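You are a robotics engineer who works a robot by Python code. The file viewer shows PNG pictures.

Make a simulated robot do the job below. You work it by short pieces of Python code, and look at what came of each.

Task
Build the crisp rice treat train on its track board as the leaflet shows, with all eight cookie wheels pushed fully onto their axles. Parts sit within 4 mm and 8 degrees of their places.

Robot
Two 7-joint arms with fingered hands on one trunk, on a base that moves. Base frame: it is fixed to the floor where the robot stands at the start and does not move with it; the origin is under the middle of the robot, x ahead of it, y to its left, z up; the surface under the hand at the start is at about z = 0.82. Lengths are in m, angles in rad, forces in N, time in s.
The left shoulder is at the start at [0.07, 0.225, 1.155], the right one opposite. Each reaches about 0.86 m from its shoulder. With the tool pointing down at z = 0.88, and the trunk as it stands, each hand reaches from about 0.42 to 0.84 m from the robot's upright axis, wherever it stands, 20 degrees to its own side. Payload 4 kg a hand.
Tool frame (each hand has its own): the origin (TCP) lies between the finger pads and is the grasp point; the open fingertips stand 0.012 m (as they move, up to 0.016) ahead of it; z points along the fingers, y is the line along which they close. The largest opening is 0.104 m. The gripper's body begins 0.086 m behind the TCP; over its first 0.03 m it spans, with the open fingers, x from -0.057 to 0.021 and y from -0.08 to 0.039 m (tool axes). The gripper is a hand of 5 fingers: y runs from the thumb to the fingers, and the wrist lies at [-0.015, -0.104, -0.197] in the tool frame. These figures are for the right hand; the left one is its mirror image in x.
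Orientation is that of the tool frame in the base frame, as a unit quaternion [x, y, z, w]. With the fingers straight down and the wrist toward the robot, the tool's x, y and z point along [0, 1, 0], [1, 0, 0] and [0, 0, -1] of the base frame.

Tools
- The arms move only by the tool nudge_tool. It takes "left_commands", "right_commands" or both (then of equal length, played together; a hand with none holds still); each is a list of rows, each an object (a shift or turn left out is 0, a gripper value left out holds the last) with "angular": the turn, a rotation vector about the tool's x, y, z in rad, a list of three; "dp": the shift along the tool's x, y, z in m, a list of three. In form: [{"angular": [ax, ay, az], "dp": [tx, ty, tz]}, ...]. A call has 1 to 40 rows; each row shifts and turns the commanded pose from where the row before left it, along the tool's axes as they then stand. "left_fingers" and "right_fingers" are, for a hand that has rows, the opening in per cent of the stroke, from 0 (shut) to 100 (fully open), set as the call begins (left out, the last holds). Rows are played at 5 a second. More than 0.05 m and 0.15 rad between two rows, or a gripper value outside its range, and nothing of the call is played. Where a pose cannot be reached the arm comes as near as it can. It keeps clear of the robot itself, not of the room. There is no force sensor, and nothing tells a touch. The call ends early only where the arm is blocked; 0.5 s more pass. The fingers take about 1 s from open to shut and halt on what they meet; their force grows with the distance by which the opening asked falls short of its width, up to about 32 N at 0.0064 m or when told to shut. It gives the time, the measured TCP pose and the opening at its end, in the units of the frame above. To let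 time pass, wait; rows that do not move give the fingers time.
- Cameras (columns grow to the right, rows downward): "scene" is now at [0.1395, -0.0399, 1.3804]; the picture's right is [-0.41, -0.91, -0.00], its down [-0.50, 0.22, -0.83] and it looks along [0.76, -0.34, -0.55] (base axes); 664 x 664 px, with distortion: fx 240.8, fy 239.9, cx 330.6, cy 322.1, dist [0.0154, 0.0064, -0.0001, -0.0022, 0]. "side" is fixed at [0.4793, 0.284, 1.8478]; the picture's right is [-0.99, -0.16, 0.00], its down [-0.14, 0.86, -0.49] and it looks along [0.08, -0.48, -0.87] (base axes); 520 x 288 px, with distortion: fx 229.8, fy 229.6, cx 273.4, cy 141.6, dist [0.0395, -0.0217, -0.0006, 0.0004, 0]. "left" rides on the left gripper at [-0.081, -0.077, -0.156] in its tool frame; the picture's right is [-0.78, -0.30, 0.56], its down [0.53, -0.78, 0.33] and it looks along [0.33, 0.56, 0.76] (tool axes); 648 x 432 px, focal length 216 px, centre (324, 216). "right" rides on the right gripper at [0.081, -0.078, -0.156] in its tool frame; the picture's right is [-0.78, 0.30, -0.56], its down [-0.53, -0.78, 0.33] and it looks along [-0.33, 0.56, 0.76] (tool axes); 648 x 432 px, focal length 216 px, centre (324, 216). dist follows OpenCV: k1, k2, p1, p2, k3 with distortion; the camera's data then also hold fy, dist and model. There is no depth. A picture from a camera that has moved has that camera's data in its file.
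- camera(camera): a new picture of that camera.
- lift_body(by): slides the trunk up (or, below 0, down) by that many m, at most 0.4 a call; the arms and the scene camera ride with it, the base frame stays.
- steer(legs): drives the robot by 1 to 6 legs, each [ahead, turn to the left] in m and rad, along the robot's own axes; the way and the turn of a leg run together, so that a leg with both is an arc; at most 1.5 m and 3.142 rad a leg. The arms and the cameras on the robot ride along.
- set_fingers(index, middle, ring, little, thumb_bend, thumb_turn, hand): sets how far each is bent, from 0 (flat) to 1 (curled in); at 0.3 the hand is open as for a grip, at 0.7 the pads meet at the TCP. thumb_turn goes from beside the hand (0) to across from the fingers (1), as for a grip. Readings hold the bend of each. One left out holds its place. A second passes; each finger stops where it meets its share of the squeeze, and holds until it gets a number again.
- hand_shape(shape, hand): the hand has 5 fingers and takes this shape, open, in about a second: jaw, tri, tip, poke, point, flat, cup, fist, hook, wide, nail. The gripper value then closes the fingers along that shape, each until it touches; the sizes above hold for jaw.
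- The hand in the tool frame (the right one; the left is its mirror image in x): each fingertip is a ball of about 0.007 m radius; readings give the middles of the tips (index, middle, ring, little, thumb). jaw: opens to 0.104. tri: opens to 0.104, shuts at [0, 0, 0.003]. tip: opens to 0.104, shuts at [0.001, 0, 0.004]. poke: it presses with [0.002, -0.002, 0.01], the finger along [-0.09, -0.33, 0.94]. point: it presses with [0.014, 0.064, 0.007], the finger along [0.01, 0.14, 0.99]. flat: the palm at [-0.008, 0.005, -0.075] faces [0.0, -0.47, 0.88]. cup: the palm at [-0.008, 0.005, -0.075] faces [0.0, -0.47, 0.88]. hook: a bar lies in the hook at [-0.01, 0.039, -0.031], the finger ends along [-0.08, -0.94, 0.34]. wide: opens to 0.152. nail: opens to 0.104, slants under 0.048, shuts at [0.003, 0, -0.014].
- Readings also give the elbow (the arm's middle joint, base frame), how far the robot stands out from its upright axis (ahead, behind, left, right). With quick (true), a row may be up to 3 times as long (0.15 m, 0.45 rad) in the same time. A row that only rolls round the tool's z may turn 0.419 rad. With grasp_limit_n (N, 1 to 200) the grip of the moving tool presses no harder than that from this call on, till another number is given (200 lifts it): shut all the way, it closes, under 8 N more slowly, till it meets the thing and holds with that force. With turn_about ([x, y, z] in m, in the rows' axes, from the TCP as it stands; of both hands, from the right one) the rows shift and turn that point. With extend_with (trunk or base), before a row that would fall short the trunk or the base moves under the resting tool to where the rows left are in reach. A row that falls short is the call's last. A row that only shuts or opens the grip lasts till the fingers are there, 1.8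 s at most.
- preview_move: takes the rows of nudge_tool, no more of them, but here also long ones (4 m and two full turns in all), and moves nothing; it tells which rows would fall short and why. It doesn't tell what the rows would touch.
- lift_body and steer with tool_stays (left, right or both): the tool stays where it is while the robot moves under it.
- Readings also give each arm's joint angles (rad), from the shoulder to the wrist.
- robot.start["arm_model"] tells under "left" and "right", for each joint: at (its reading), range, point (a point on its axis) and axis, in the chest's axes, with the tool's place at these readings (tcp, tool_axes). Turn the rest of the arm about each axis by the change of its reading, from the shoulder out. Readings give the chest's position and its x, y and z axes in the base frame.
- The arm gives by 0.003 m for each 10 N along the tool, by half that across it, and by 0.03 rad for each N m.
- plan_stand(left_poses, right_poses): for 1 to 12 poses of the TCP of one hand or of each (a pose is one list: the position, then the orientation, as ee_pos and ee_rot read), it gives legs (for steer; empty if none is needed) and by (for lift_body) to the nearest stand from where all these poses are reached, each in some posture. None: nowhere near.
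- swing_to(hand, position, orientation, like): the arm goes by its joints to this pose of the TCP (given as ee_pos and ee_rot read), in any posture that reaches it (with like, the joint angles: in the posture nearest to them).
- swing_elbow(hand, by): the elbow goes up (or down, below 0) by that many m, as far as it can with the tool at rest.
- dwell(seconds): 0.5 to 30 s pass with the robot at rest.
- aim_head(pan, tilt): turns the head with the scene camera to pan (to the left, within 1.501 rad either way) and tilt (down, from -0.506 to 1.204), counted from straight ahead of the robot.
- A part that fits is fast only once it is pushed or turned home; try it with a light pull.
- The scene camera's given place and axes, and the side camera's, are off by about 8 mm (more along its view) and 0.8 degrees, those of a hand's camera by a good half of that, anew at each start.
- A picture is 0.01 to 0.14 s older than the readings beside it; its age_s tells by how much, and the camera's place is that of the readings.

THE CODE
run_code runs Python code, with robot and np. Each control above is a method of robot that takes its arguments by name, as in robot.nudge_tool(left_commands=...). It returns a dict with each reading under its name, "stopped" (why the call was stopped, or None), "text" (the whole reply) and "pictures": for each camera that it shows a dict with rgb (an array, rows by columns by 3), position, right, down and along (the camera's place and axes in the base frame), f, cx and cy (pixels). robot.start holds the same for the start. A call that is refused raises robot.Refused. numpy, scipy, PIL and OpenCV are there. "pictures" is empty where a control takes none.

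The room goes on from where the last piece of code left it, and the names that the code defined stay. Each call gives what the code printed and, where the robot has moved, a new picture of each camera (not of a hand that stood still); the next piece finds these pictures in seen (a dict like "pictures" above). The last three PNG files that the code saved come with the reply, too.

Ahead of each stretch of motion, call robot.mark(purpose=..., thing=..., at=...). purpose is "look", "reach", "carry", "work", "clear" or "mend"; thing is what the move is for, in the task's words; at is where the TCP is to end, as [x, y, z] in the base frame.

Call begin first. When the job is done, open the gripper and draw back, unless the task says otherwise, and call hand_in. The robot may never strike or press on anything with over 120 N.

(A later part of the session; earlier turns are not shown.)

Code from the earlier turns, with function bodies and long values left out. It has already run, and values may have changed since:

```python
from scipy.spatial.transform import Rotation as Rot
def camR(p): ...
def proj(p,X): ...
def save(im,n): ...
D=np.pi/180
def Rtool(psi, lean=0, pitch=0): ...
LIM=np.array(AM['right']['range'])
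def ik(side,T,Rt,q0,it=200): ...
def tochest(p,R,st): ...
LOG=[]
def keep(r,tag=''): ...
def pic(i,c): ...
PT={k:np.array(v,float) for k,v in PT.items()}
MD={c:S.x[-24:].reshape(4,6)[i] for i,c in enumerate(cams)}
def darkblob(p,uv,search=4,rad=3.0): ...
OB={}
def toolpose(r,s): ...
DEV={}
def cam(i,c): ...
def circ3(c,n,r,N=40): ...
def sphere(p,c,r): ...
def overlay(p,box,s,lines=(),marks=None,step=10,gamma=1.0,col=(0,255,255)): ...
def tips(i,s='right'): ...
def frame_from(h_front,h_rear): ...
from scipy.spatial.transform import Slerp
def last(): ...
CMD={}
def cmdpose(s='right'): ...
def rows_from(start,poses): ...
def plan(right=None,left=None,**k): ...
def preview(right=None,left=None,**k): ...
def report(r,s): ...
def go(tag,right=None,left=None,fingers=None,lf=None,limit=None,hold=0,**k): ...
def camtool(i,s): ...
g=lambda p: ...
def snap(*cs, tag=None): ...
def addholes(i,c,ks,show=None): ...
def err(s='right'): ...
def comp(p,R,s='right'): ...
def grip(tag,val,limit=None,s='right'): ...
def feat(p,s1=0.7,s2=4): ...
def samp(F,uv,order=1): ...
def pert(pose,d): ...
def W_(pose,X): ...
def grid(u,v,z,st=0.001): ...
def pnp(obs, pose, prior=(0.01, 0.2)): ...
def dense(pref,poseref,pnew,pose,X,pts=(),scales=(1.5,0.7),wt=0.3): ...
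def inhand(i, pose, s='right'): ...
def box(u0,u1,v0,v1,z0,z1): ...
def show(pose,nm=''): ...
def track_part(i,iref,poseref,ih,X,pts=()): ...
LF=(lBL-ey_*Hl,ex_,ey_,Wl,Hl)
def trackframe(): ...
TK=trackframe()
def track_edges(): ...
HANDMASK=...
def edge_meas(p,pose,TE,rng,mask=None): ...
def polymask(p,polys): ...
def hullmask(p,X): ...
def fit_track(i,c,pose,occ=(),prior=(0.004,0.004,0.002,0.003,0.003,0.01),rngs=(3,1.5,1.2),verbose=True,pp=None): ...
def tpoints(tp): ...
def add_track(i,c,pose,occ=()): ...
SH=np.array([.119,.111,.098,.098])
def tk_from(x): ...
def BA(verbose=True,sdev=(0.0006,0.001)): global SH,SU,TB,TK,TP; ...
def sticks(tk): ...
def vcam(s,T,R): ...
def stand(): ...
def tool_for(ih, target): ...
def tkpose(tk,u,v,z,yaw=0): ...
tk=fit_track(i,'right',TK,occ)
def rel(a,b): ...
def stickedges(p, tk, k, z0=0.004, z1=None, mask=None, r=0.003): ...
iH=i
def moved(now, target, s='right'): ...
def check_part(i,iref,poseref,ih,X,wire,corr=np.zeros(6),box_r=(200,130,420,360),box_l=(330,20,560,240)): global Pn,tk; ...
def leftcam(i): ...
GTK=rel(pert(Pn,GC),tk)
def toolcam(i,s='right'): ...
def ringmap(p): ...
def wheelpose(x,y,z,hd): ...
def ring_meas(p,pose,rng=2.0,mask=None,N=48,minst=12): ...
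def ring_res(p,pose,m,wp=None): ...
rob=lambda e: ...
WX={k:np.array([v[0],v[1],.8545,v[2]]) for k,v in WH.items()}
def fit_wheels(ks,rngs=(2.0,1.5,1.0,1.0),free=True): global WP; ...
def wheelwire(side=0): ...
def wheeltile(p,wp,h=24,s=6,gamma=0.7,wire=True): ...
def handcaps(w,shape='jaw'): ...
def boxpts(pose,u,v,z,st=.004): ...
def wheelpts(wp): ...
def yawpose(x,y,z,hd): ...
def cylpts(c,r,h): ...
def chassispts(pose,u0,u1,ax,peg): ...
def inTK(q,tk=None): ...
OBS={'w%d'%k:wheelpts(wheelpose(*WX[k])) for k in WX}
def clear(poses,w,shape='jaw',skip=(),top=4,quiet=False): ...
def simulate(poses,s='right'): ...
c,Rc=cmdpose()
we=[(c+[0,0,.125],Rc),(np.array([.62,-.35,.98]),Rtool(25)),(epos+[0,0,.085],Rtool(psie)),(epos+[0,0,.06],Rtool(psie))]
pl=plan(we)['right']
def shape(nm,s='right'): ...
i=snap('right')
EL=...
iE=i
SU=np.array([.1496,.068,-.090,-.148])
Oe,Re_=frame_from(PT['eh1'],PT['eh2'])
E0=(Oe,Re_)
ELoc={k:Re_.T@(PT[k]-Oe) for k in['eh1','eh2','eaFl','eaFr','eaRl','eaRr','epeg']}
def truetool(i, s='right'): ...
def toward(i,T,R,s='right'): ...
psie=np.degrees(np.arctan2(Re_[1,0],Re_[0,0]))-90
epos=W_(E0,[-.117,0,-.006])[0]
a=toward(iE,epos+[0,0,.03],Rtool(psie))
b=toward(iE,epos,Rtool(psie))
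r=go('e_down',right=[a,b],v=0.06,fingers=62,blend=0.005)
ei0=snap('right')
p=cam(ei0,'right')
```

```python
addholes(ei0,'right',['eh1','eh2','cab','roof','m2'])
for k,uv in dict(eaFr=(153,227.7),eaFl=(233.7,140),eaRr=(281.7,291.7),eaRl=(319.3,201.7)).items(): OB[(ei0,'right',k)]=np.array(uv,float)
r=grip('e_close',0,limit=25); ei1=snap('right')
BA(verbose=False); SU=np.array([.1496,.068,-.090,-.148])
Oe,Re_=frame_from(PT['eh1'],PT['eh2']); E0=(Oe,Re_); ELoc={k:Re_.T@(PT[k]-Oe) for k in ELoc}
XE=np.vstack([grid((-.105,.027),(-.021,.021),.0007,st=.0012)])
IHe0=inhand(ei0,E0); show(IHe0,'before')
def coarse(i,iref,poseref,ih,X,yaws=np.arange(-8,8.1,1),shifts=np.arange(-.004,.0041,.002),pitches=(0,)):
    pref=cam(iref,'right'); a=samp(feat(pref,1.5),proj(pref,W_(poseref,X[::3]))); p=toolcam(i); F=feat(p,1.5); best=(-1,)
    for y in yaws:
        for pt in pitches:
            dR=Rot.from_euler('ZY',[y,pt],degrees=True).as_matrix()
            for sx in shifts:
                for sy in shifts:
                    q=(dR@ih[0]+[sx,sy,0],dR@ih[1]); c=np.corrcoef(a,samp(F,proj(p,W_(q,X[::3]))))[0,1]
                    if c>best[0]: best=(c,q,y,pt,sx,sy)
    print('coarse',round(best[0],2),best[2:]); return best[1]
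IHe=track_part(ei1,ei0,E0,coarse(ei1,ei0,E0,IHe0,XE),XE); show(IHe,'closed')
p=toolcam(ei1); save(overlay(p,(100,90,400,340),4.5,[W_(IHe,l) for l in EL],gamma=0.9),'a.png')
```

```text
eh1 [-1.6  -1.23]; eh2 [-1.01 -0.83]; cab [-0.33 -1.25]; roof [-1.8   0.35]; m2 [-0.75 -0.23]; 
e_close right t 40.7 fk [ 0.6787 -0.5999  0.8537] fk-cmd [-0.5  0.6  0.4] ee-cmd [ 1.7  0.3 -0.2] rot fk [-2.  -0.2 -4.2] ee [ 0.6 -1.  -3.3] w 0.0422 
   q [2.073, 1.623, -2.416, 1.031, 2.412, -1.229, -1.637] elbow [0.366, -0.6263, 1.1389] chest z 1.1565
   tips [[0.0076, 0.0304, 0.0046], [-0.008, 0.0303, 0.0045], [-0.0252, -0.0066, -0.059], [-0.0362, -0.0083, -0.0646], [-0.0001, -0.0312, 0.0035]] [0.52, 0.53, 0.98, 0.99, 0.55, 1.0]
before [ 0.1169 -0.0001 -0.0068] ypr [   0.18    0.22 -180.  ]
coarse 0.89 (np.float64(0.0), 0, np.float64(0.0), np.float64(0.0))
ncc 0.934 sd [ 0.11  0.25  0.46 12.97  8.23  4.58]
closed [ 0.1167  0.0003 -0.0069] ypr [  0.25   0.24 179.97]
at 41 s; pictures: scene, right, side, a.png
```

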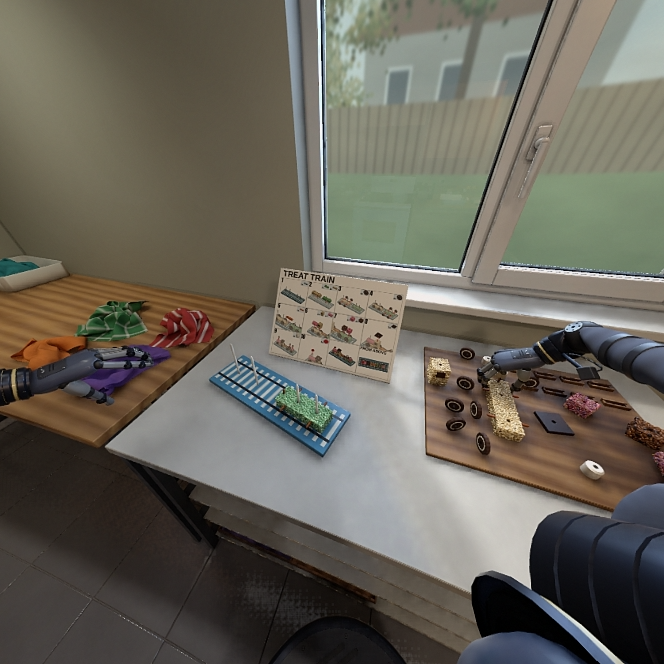

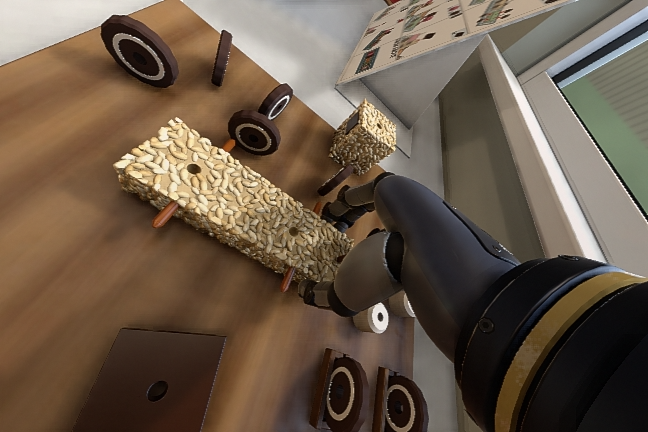

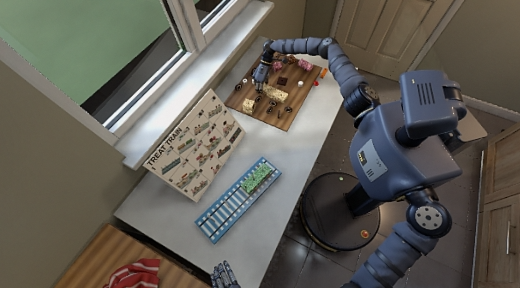

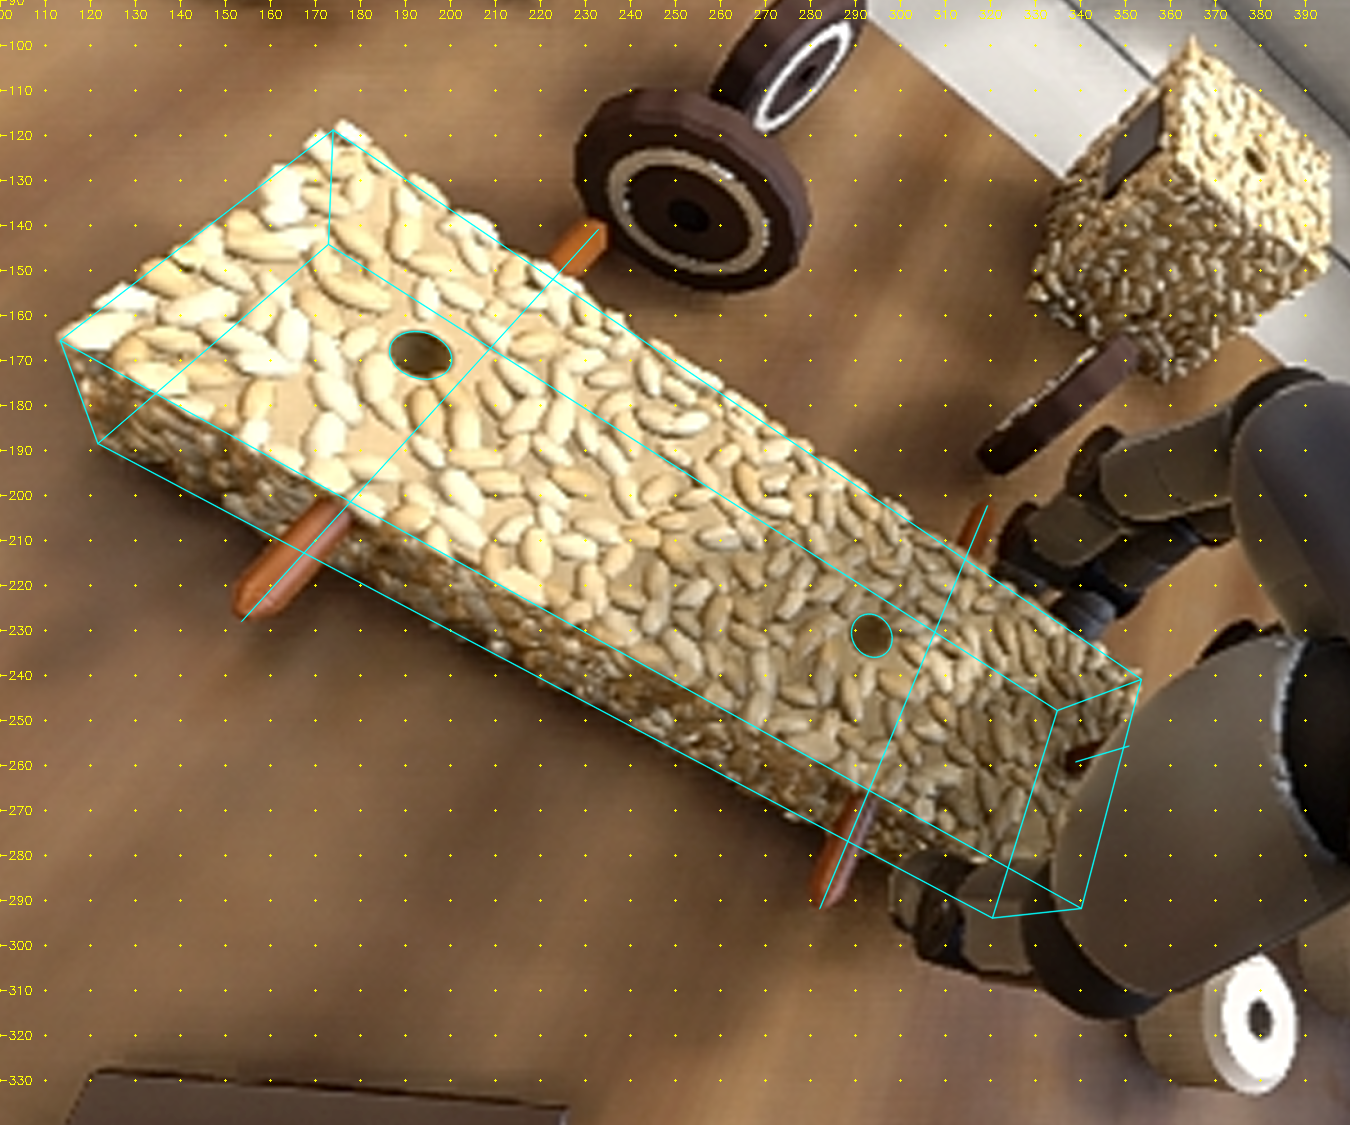

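```python
robot.mark(purpose='carry',thing='tan engine chassis',at=[0.69,0.055,0.858])
c,Rc=cmdpose()
r=go('e_lift',right=[(c+[0,0,.035],Rc)],v=0.06); i=snap('right')
IHe1=track_part(i,ei0,E0,coarse(i,ei0,E0,IHe,XE,yaws=(-2,-1,0,1,2),shifts=(-.002,0,.002),pitches=np.arange(-16,3,1.)),XE); show(IHe1,'lifted'); print(r['right_fingertips'])
p=toolcam(i); save(overlay(p,(100,90,400,340),3.5,[W_(IHe1,l) for l in EL],gamma=0.9),'a.png')
```

```text
e_lift right t 42.1 fk [ 0.6792 -0.6013  0.8869] fk-cmd [-0.1 -0.1 -1.3] ee-cmd [ 0.2 -1.1 -0.2] rot fk [-1.8 -3.6 -6. ] ee [-1.7 -2.6 -3.3] w 0.0413 
   q [2.037, 1.662, -2.222, 1.066, 2.285, -1.311, -1.543] elbow [0.356, -0.632, 1.139] chest z 1.1567
coarse 0.82 (-1, np.float64(-3.0), 0, 0)
ncc 0.922 sd [ 0.11  0.24  0.46 14.42  8.59  4.54]
lifted [ 0.1174 -0.0009  0.001 ] ypr [  -0.23   -3.57 -179.97]
[[0.0093, 0.0291, 0.0041], [-0.0087, 0.0287, 0.0042], [-0.0243, -0.0049, -0.0656], [-0.0367, -0.0051, -0.071], [-0.0001, -0.0312, 0.0035]]
at 42 s; pictures: scene, right, side, a.png
```

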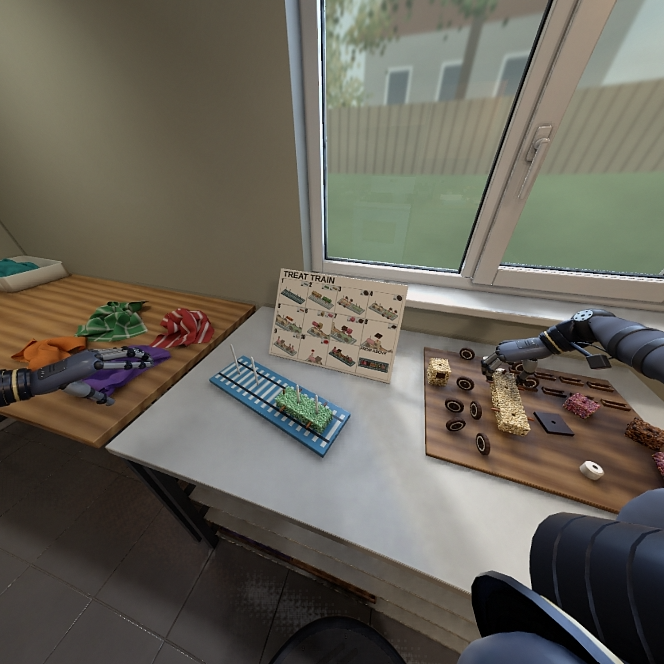

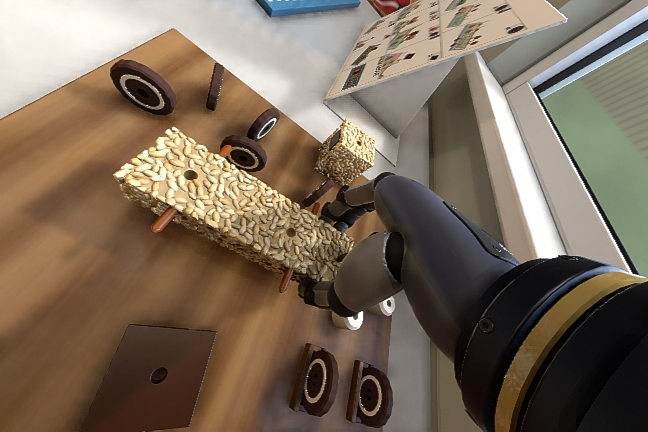

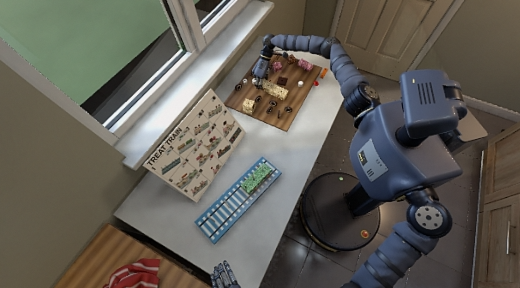

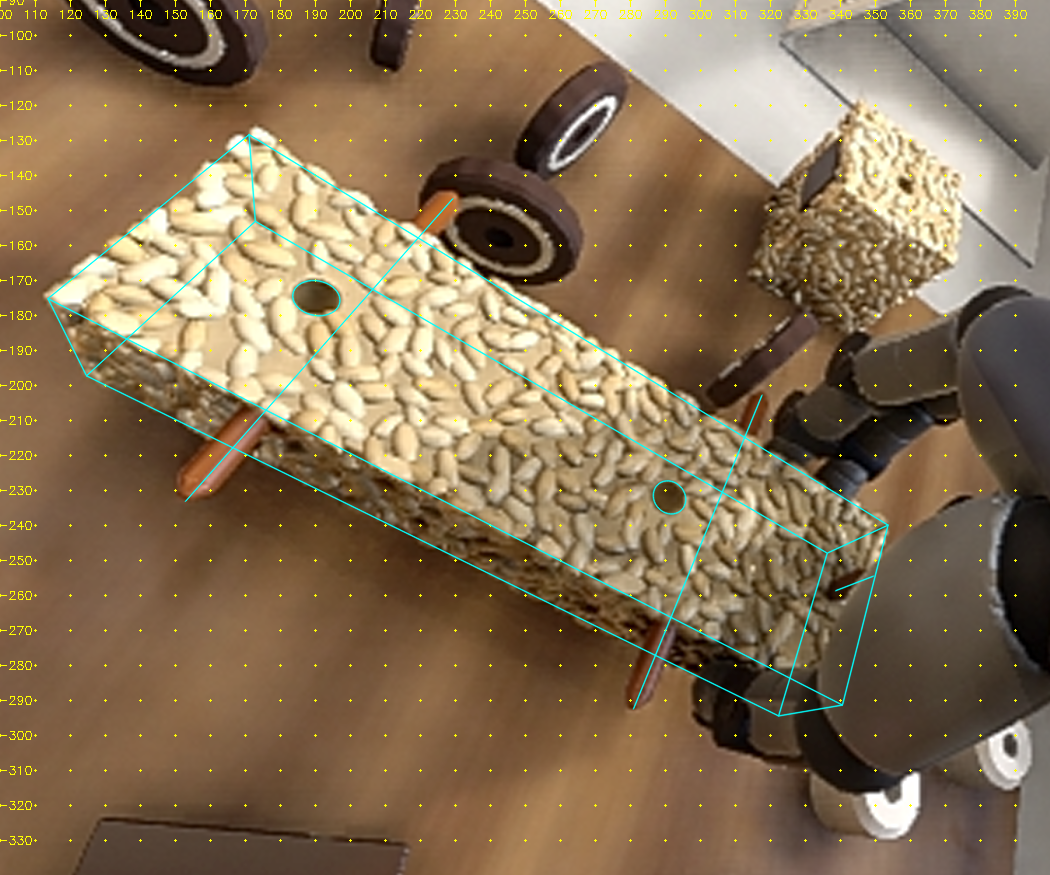

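```python
old=pic(i,'right'); r=keep(robot.dwell(seconds=0.7),'dwell'); r['seen']={}; i=snap('right')
IHe2=track_part(i,ei0,E0,IHe1,XE); show(IHe1);show(IHe2,'later'); print(r['clock'])
eh=tool_for(IHe2,tkpose(TK,SU[0],0,SH[0]+.03+.018)); print(eh[0],Rot.from_matrix(Rtool(-33.3).T@eh[1]).as_rotvec()/D)
c,Rc=cmdpose()
def mid(Ra,Rb,t): return Slerp([0,1],Rot.from_matrix([Ra,Rb]))(t).as_matrix()
we=[(c+[0,0,.10],Rc),(np.array([.60,-.33,1.035]),mid(Rc,eh[1],.5)),(eh[0]+[-.01,-.04,.025],mid(Rc,eh[1],.97)),eh]
pl=plan(we,v=0.2,w=0.55)['right']; print(len(pl)); clear(pl,.05,'tri',skip=['engine']); simulate(pl)
from scipy.spatial import cKDTree
def heldclear(poses,ih,X,skip=()):
    out={}
    for k,Y in OBS.items():
        if k in skip: continue
        t=cKDTree(Y); out[k]=min(t.query(W_((T+R@ih[0],R@ih[1]),X))[0].min() for T,R in poses)
    print('held clear mm',[(k,round(float(v)*1e3,1)) for k,v in sorted(out.items(),key=lambda a:a[1])[:4]])
heldclear(pl,IHe2,chassispts((np.zeros(3),np.eye(3)),-.14,.03,(-.005,-.095),-.13),['engine'])
```

```text
ncc 0.918 sd [ 0.12  0.24  0.46 14.68  8.71  4.61]
 [ 0.1174 -0.0009  0.001 ] ypr [  -0.23   -3.57 -179.97]
later [ 0.1174 -0.0009  0.001 ] ypr [  -0.24   -3.56 -179.97]
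42.8
[0.6898 0.0542 0.9949] [-0.02    3.5578  0.2729]
23
clear mm [('w5', 39.7, 2), ('s1', 53.0, 2), ('w8', 61.6, 12), ('m2', 65.5, 9)]
ik err 0.0000 margin 0.17 [ 1.81  0.12 -1.85  1.22  1.29 -1.69  2.08] elbow z 1.23
held clear mm [('s0', 17.7), ('s1', 26.4), ('w4', 27.4), ('w5', 39.8)]
at 43 s; pictures: scene, side
```

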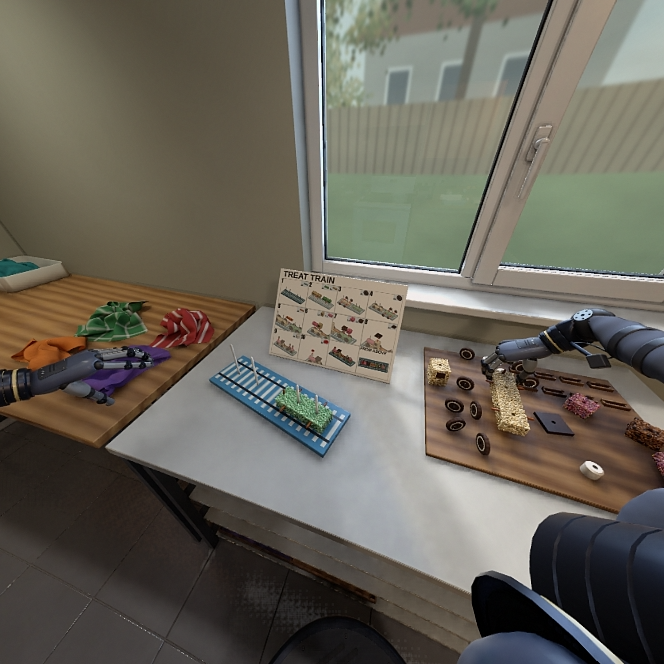

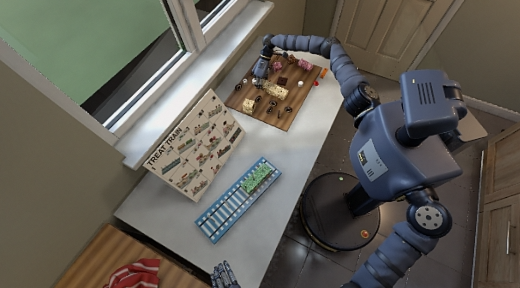

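```python
we[-1]=(eh[0]+[0,0,.005],eh[1])
r=go('e_carry',right=we,v=0.2,w=0.55); i=snap('right','left')
IHe3=check_part(i,ei0,E0,coarse(i,ei0,E0,IHe2,XE,yaws=(-1,0,1),shifts=(-.002,0,.002),pitches=np.arange(-6,2,1.)),XE,EL,box_r=(90,100,380,360),box_l=(290,60,470,240))
```

```text
e_carry right t 47.9 fk [0.6911 0.0545 1.0014] fk-cmd [1.9 0.5 1.5] ee-cmd [ 2.2 -0.1 -0.2] rot fk [2.1 4.4 4.5] ee [0.2 5.5 3.5] w 0.0407 
   q [1.78, 0.126, -1.77, 1.208, 1.23, -1.733, 2.042] elbow [0.5384, -0.2174, 1.2184] chest z 1.1543
coarse 0.76 (0, np.float64(-1.0), 0, 0)
ncc 0.871 sd [ 0.13  0.25  0.46 13.5   9.26  4.88]
was [ 0.1174 -0.0009  0.003 ] ypr [  -0.24   -4.56 -179.97]
now [0.1179 0.0006 0.0062] ypr [  0.45  -6.14 179.89]
track 22 right n 188 mad 0.05 d mm/mrad [ 1.6  1.3  0.8 -0.7 -2.2  0.8] bias [ 0.07  0.07 -0.25] sd [0.1 0.1 0.2 2.8 1.1 0.5]
in track [ 0.1502 -0.0035  0.1671] ypr [-0.46  2.75  0.22]
at 48 s; pictures: scene, right, side, a.png
```

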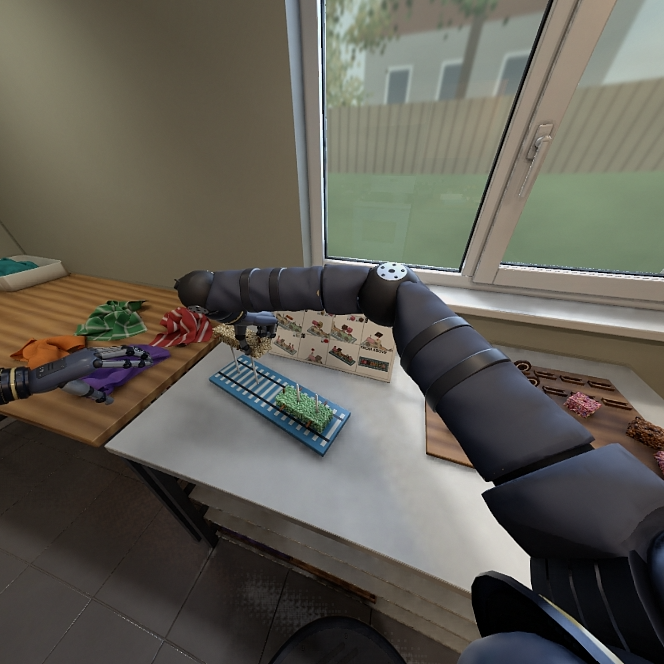

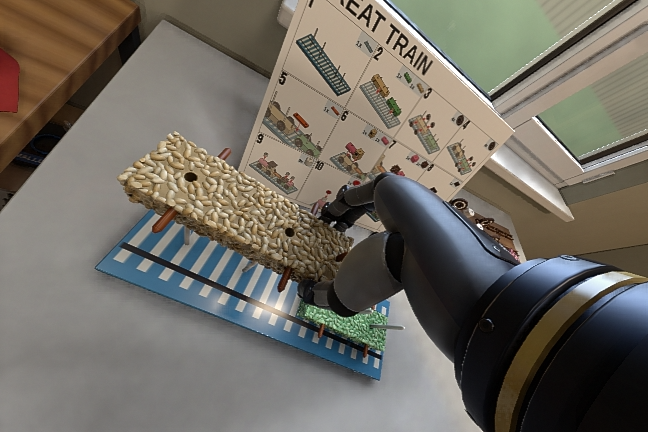

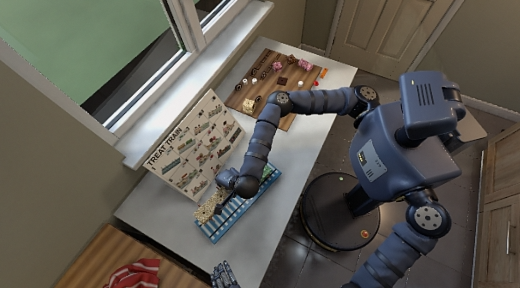

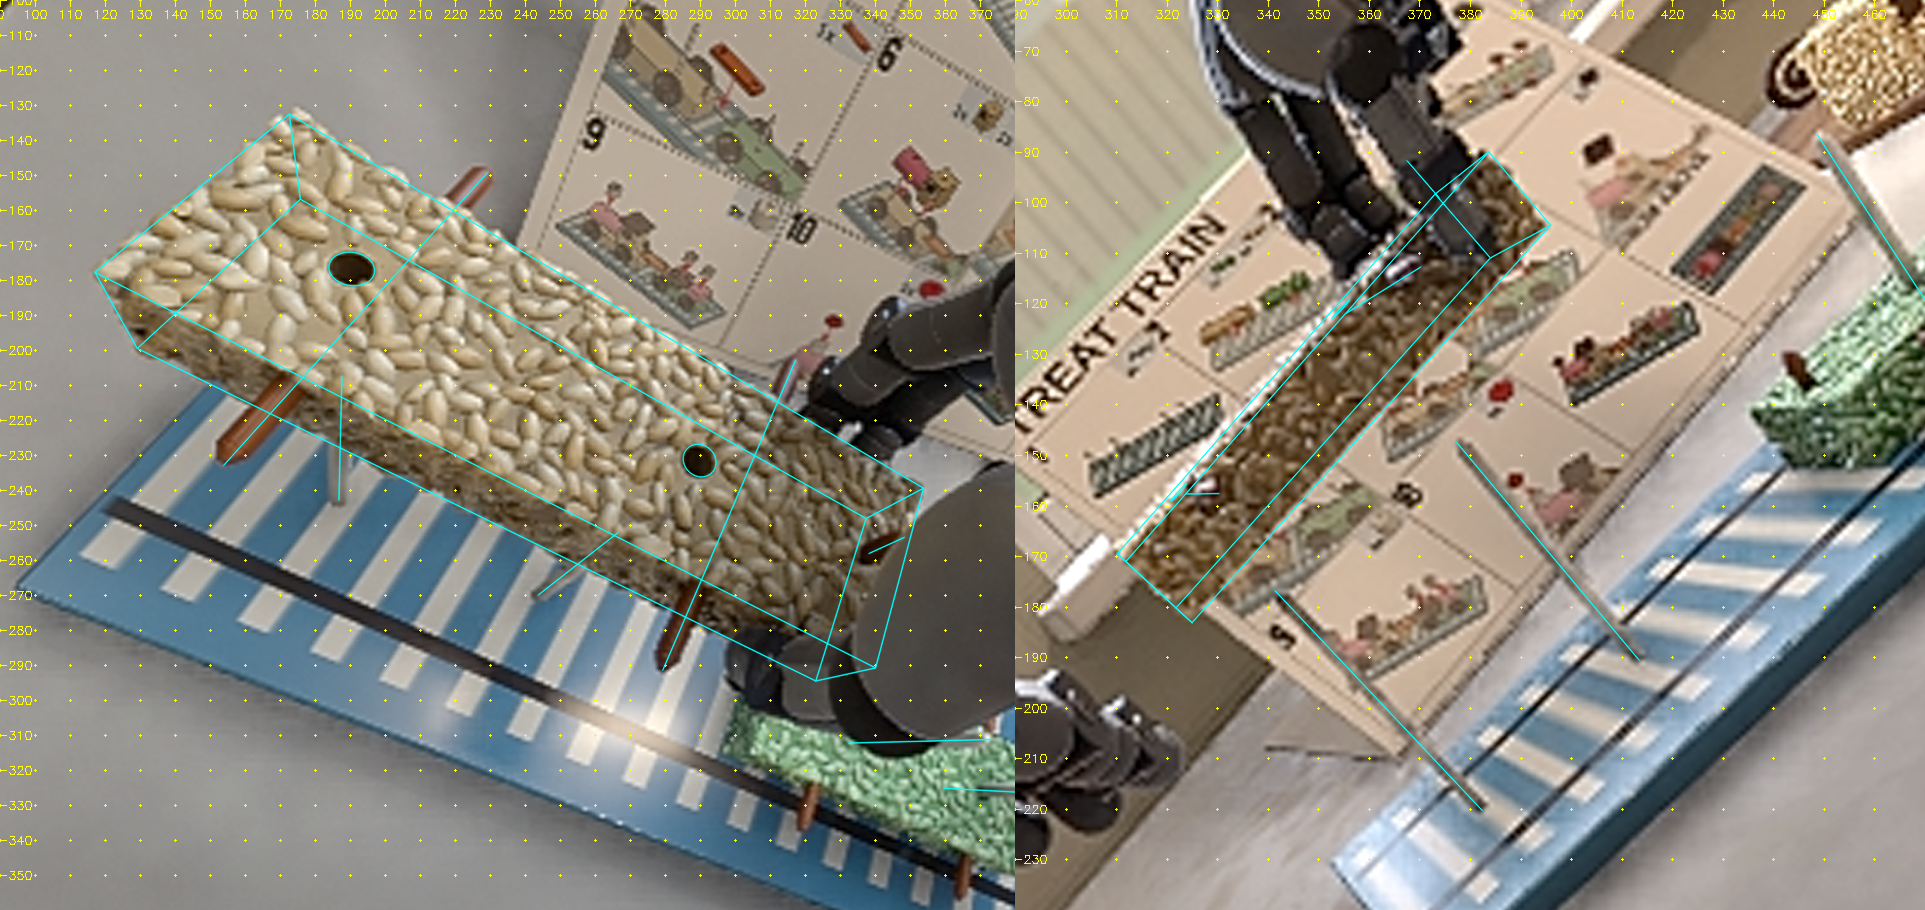

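```python
def leftcam(i):
    q=dict(cam(iH,'left')); q['rgb']=pic(i,'left')['rgb']; return q
def eng_pose(i,ih):
    p=cam(i,'right'); T,R=toolpose(LOG[i],'right'); P_=(T+R@ih[0],R@ih[1]); pts=[]
    for k in('eh1','eh2'):
        uv=proj(p,W_(P_,ELoc[k]))[0]; b=darkblob(p,uv,1,6 if k=='eh1' else 4.8); print(k,np.round(b-uv,2),end=' '); pts.append((p,ELoc[k],b,0.2))
    return dense(cam(ei0,'right'),E0,p,P_,XE,pts,scales=(0.7,))
En=eng_pose(i,IHe3); show(rel(En,tk),'engine in track')
m=polymask(cam(i,'right'),[HANDMASK['right'],hullmask(cam(i,'right'),W_(En,np.vstack(EL)))])
for k in(0,1,3): print(k,stickedges(cam(i,'right'),tk,k,mask=m))
a=moved(En,tkpose(tk,SU[0],0,SH[0]+.03+.005))
r=go('e_align',right=[a],v=0.03,w=0.08,nmin=4); i=snap('right','left')
IHe4=check_part(i,ei0,E0,inhand(i-1,En),XE,EL,box_r=(90,100,380,360),box_l=(290,60,470,240)); En=eng_pose(i,IHe4); show(rel(En,tk),'engine in track')
print(np.round(W_(rel(En,tk),[[0,0,-.03],[-.082,0,-.03]])*1e3,1))
```

```text
eh1 [-0.13 -0.09] eh2 [-0.43  0.42] ncc 0.854 sd [ 0.11  0.2   0.37 13.76  9.27  4.76]
engine in track [ 0.1503 -0.0035  0.1673] ypr [-0.47  2.29  0.17]
0 None
1 None
3 (np.float64(0.30000000000000204), 0.0024000000000000002, np.float64(0.00041231357669376114), array([-0.2908,  0.9568,  0.0013]))
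e_align right t 49.6 fk [0.6873 0.0548 0.9834] fk-cmd [ 0.4 -0.2  1.5] ee-cmd [ 1.4 -1.2  1. ] rot fk [ 3.7  0.9 -2.3] ee [ 3.4 -1.2 -1.4] w 0.0402 
   q [1.752, 0.152, -1.777, 1.279, 1.189, -1.703, 2.119] elbow [0.5465, -0.2201, 1.208] chest z 1.1543
ncc 0.874 sd [ 0.13  0.25  0.47 13.78  9.31  4.9 ]
was [0.118  0.0006 0.0061] ypr [  0.46  -5.69 179.84]
now [ 0.1178 -0.0017  0.0047] ypr [  -0.74   -5.35 -179.74]
track 23 right n 177 mad 0.04 d mm/mrad [ 0.9  1.5  0.   0.9 -1.1  0. ] bias [ 0.07  0.06 -0.23] sd [0.1 0.1 0.2 2.6 1.1 0.4]
in track [0.1483 0.0024 0.1568] ypr [ 0.84 -0.59  0.1 ]
eh1 [-0.12  0.06] eh2 [-0.56  0.42] ncc 0.852 sd [ 0.11  0.2   0.38 13.67  9.27  4.76]
engine in track [0.1484 0.0024 0.1567] ypr [ 0.9  -1.15 -0.01]
[[149.    2.4 126.8]
 [ 67.    1.2 125.1]]
at 50 s; pictures: scene, right, side, a.png
```

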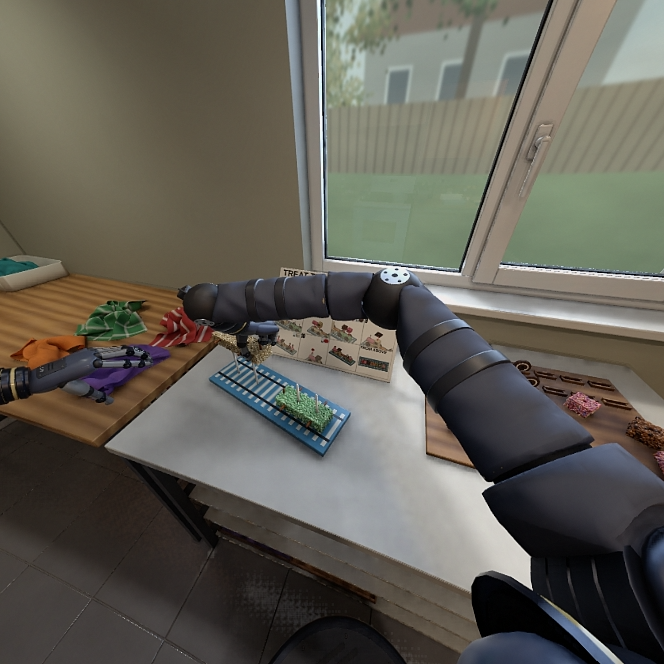

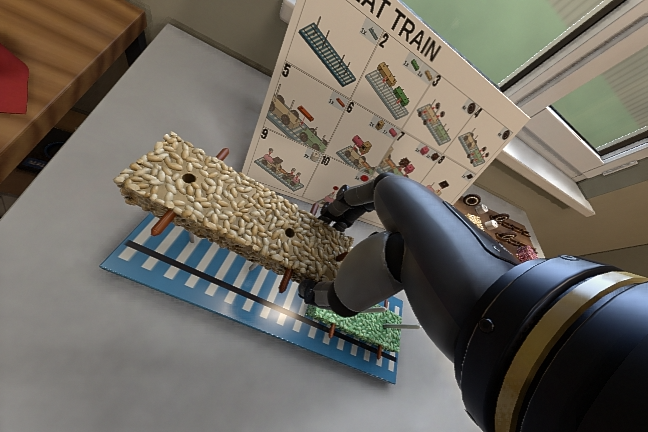

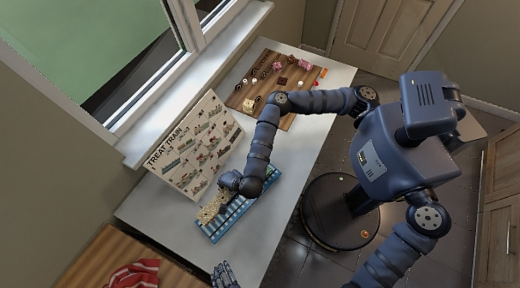

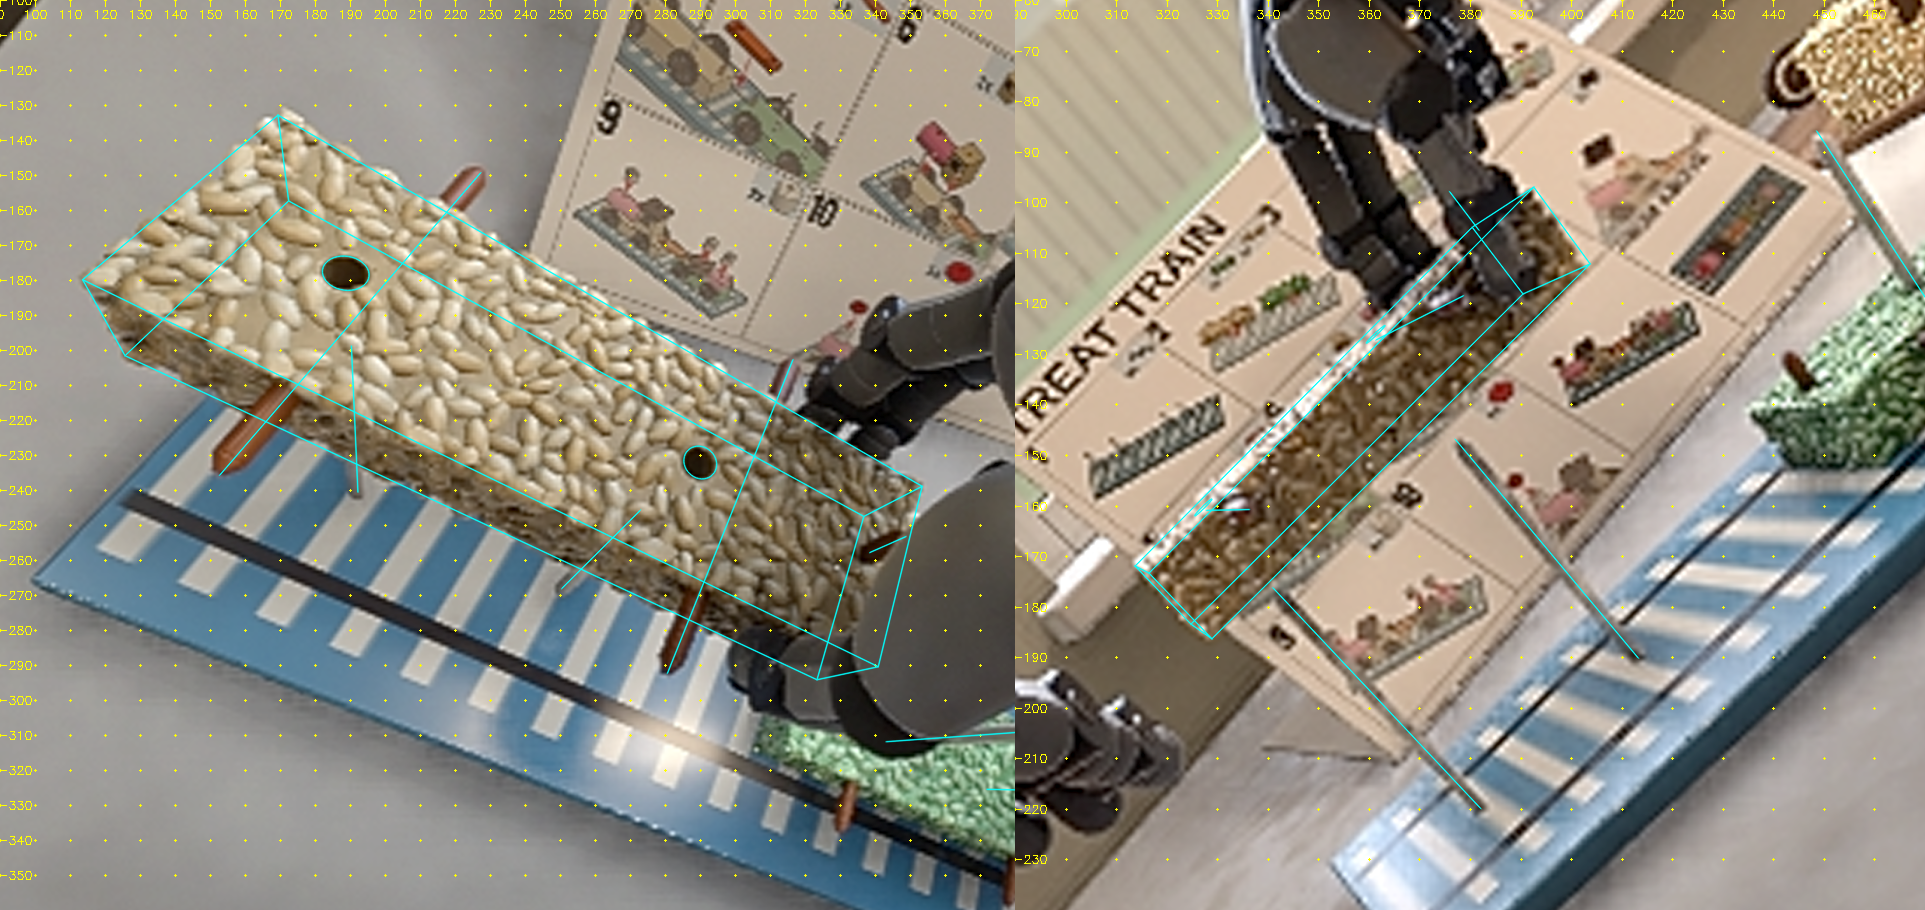

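```python
SU[0]=.150
def blendpose(a,b,t): return a[0]+(b[0]-a[0])*t,mid(a[1],b[1],t)
tg=blendpose(En,tkpose(tk,SU[0],0,rel(En,tk)[0][2]),0.75)
a=moved(En,(tg[0]-[0,0,.003],tg[1])); b=moved(En,(tg[0]-[0,0,.026],tg[1]))
r=go('e_enter',right=[a,b],v=0.02,blend=0.001); i=snap('right','left')
IHe5=check_part(i,ei0,E0,inhand(i-1,En),XE,EL,box_r=(90,100,380,360),box_l=(290,60,470,240)); En=eng_pose(i,IHe5); show(rel(En,tk),'engine in track')
print(np.round(W_(rel(En,tk),[[0,0,-.03],[-.082,0,-.03]])*1e3,1))
```

```text
e_enter right t 51.7 fk [0.6891 0.0558 0.9586] fk-cmd [-0.5  0.5  0.8] ee-cmd [-0.1  0.4  1.2] rot fk [4.1 1.6 2.9] ee [5.  3.  0.6] w 0.0402 
   q [1.716, 0.134, -1.805, 1.255, 1.18, -1.679, 2.133] elbow [0.5408, -0.2187, 1.1996] chest z 1.1551
ncc 0.864 sd [ 0.13  0.26  0.48 13.21  9.45  5.04]
was [ 0.1178 -0.0017  0.0047] ypr [  -0.8    -4.79 -179.85]
now [0.1183 0.0012 0.0032] ypr [   0.77   -4.51 -179.83]
track 24 right n 157 mad 0.05 d mm/mrad [ 1.4  0.  -0.7 -0.2 -1.3  2.3] bias [ 0.08  0.05 -0.27] sd [0.1 0.1 0.2 2.8 1.1 0.4]
in track [ 0.1502 -0.0012  0.1323] ypr [-1.17 -0.55  0.27]
eh1 [-0.04  0.08] eh2 [-0.44  0.25] ncc 0.854 sd [ 0.11  0.21  0.38 13.23  9.31  4.88]
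engine in track [ 0.1502 -0.0012  0.1322] ypr [-1.09 -0.99  0.12]
[[150.7  -1.2 102.2]
 [ 68.8   0.4 100.7]]
at 52 s; pictures: scene, right, side, a.png
```

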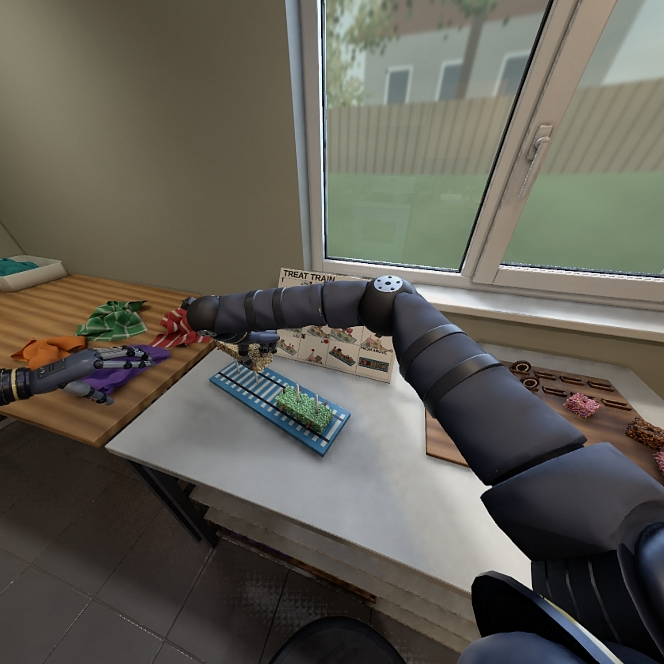

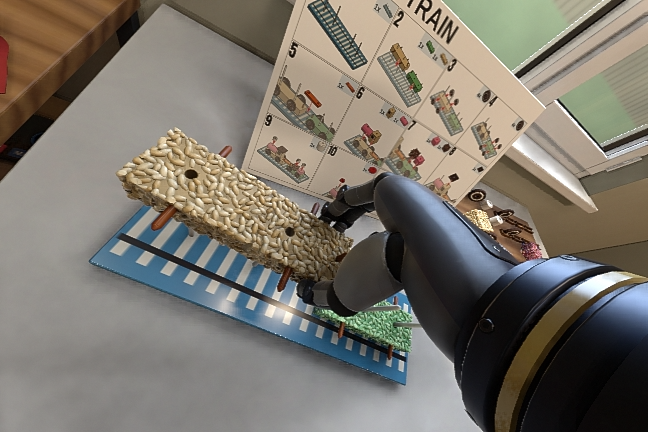

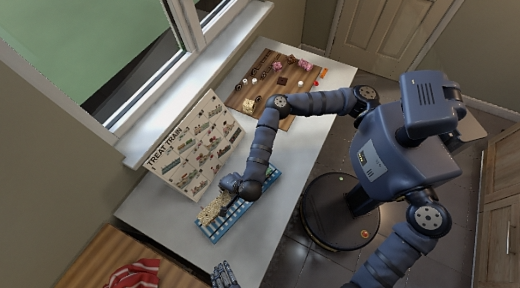

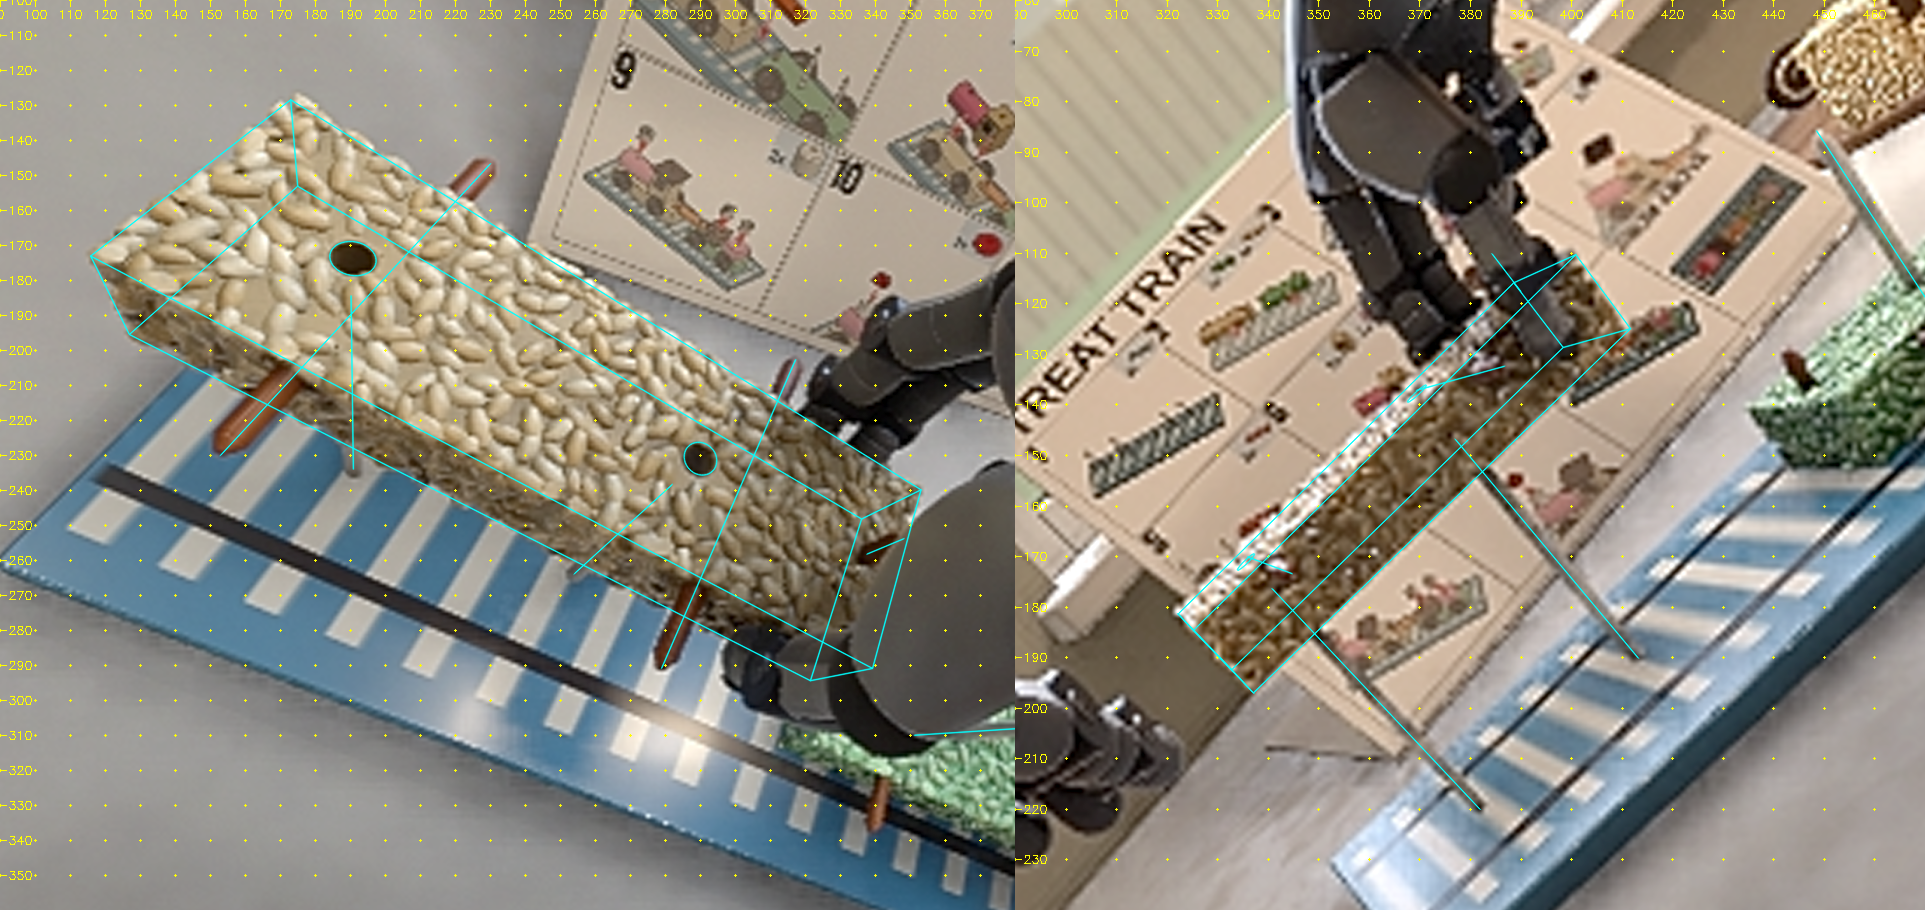

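```python
def eng_target(z):
    q=rel(En,tk); e=Rot.from_matrix(q[1]).as_euler('ZYX'); Rq=Rot.from_euler('ZYX',[e[0]*.7,0,0]).as_matrix()
    ctr=W_(q,[-.041,0,-.015])[0]; want=np.array([.109,ctr[1]*.3,z-.015]); return inTK((want-Rq@[-.041,0,-.015],Rq),tk)
r=go('e_lower1',right=[moved(En,eng_target(.075))],v=0.05); i=snap('right','left')
IHe6=check_part(i,ei0,E0,inhand(i-1,En),XE,EL,box_r=(90,100,380,360),box_l=(290,60,470,240)); En=Pn
ok=abs(Rot.from_matrix(rel(En,tk)[1]).as_euler('ZYX',degrees=True)[1])<2 and np.linalg.norm(tk[0]-TK[0])<0.004
if ok:
    r=go('e_lower2',right=[moved(En,eng_target(.0305))],v=0.045); i=snap('right','left')
    IHe7=check_part(i,ei0,E0,IHe6,XE,EL,box_r=(90,70,380,330),box_l=(330,80,510,260))
```

```text
e_lower1 right t 53.6 fk [0.6898 0.0561 0.9042] fk-cmd [0.4 1.3 1.6] ee-cmd [-0.   1.4  1.1] rot fk [ 4.3 -0.1 -1.6] ee [ 4.1 -0.3  0.9] w 0.0399 
   q [1.62, 0.112, -1.836, 1.215, 1.119, -1.63, 2.155] elbow [0.543, -0.2104, 1.1659] chest z 1.1552
ncc 0.812 sd [ 0.13  0.27  0.49 13.72  9.91  5.26]
was [0.1183 0.0013 0.0033] ypr [   0.69   -4.07 -179.98]
now [0.1176 0.0017 0.0033] ypr [   0.95   -4.53 -179.79]
track 25 right n 114 mad 0.05 d mm/mrad [ 0.9 -0.5 -0.3  0.1 -1.3  0.8] bias [ 0.17  0.08 -0.34] sd [0.1 0.1 0.2 2.9 1.1 0.4]
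in track [ 0.1507 -0.0011  0.0755] ypr [-1.19  0.41  0.11]
e_lower2 right t 55.6 fk [0.6889 0.0561 0.858 ] fk-cmd [0.3 0.7 1.3] ee-cmd [1.4 1.1 0.6] rot fk [-3.2 -1.  -0.1] ee [-0.6  0.7 -1. ] w 0.0397 
   q [1.538, 0.096, -1.878, 1.183, 1.061, -1.566, 2.189] elbow [0.5403, -0.2068, 1.1419] chest z 1.1593
ncc 0.810 sd [ 0.12  0.27  0.5  13.6  10.06  5.34]
was [0.1176 0.0017 0.0033] ypr [   0.95   -4.53 -179.79]
now [ 0.1176 -0.0001  0.0027] ypr [   0.01   -4.07 -179.62]
track 26 right n 81 mad 0.06 d mm/mrad [ 1.2  1.2 -0.4 -2.  -1.2  0.3] bias [ 0.21  0.03 -0.38] sd [0.1 0.1 0.1 2.3 0.9 0.5]
in track [0.1498 0.0007 0.0303] ypr [ 0.22 -0.14 -0.07]
at 56 s; pictures: scene, right, side, a.png
```

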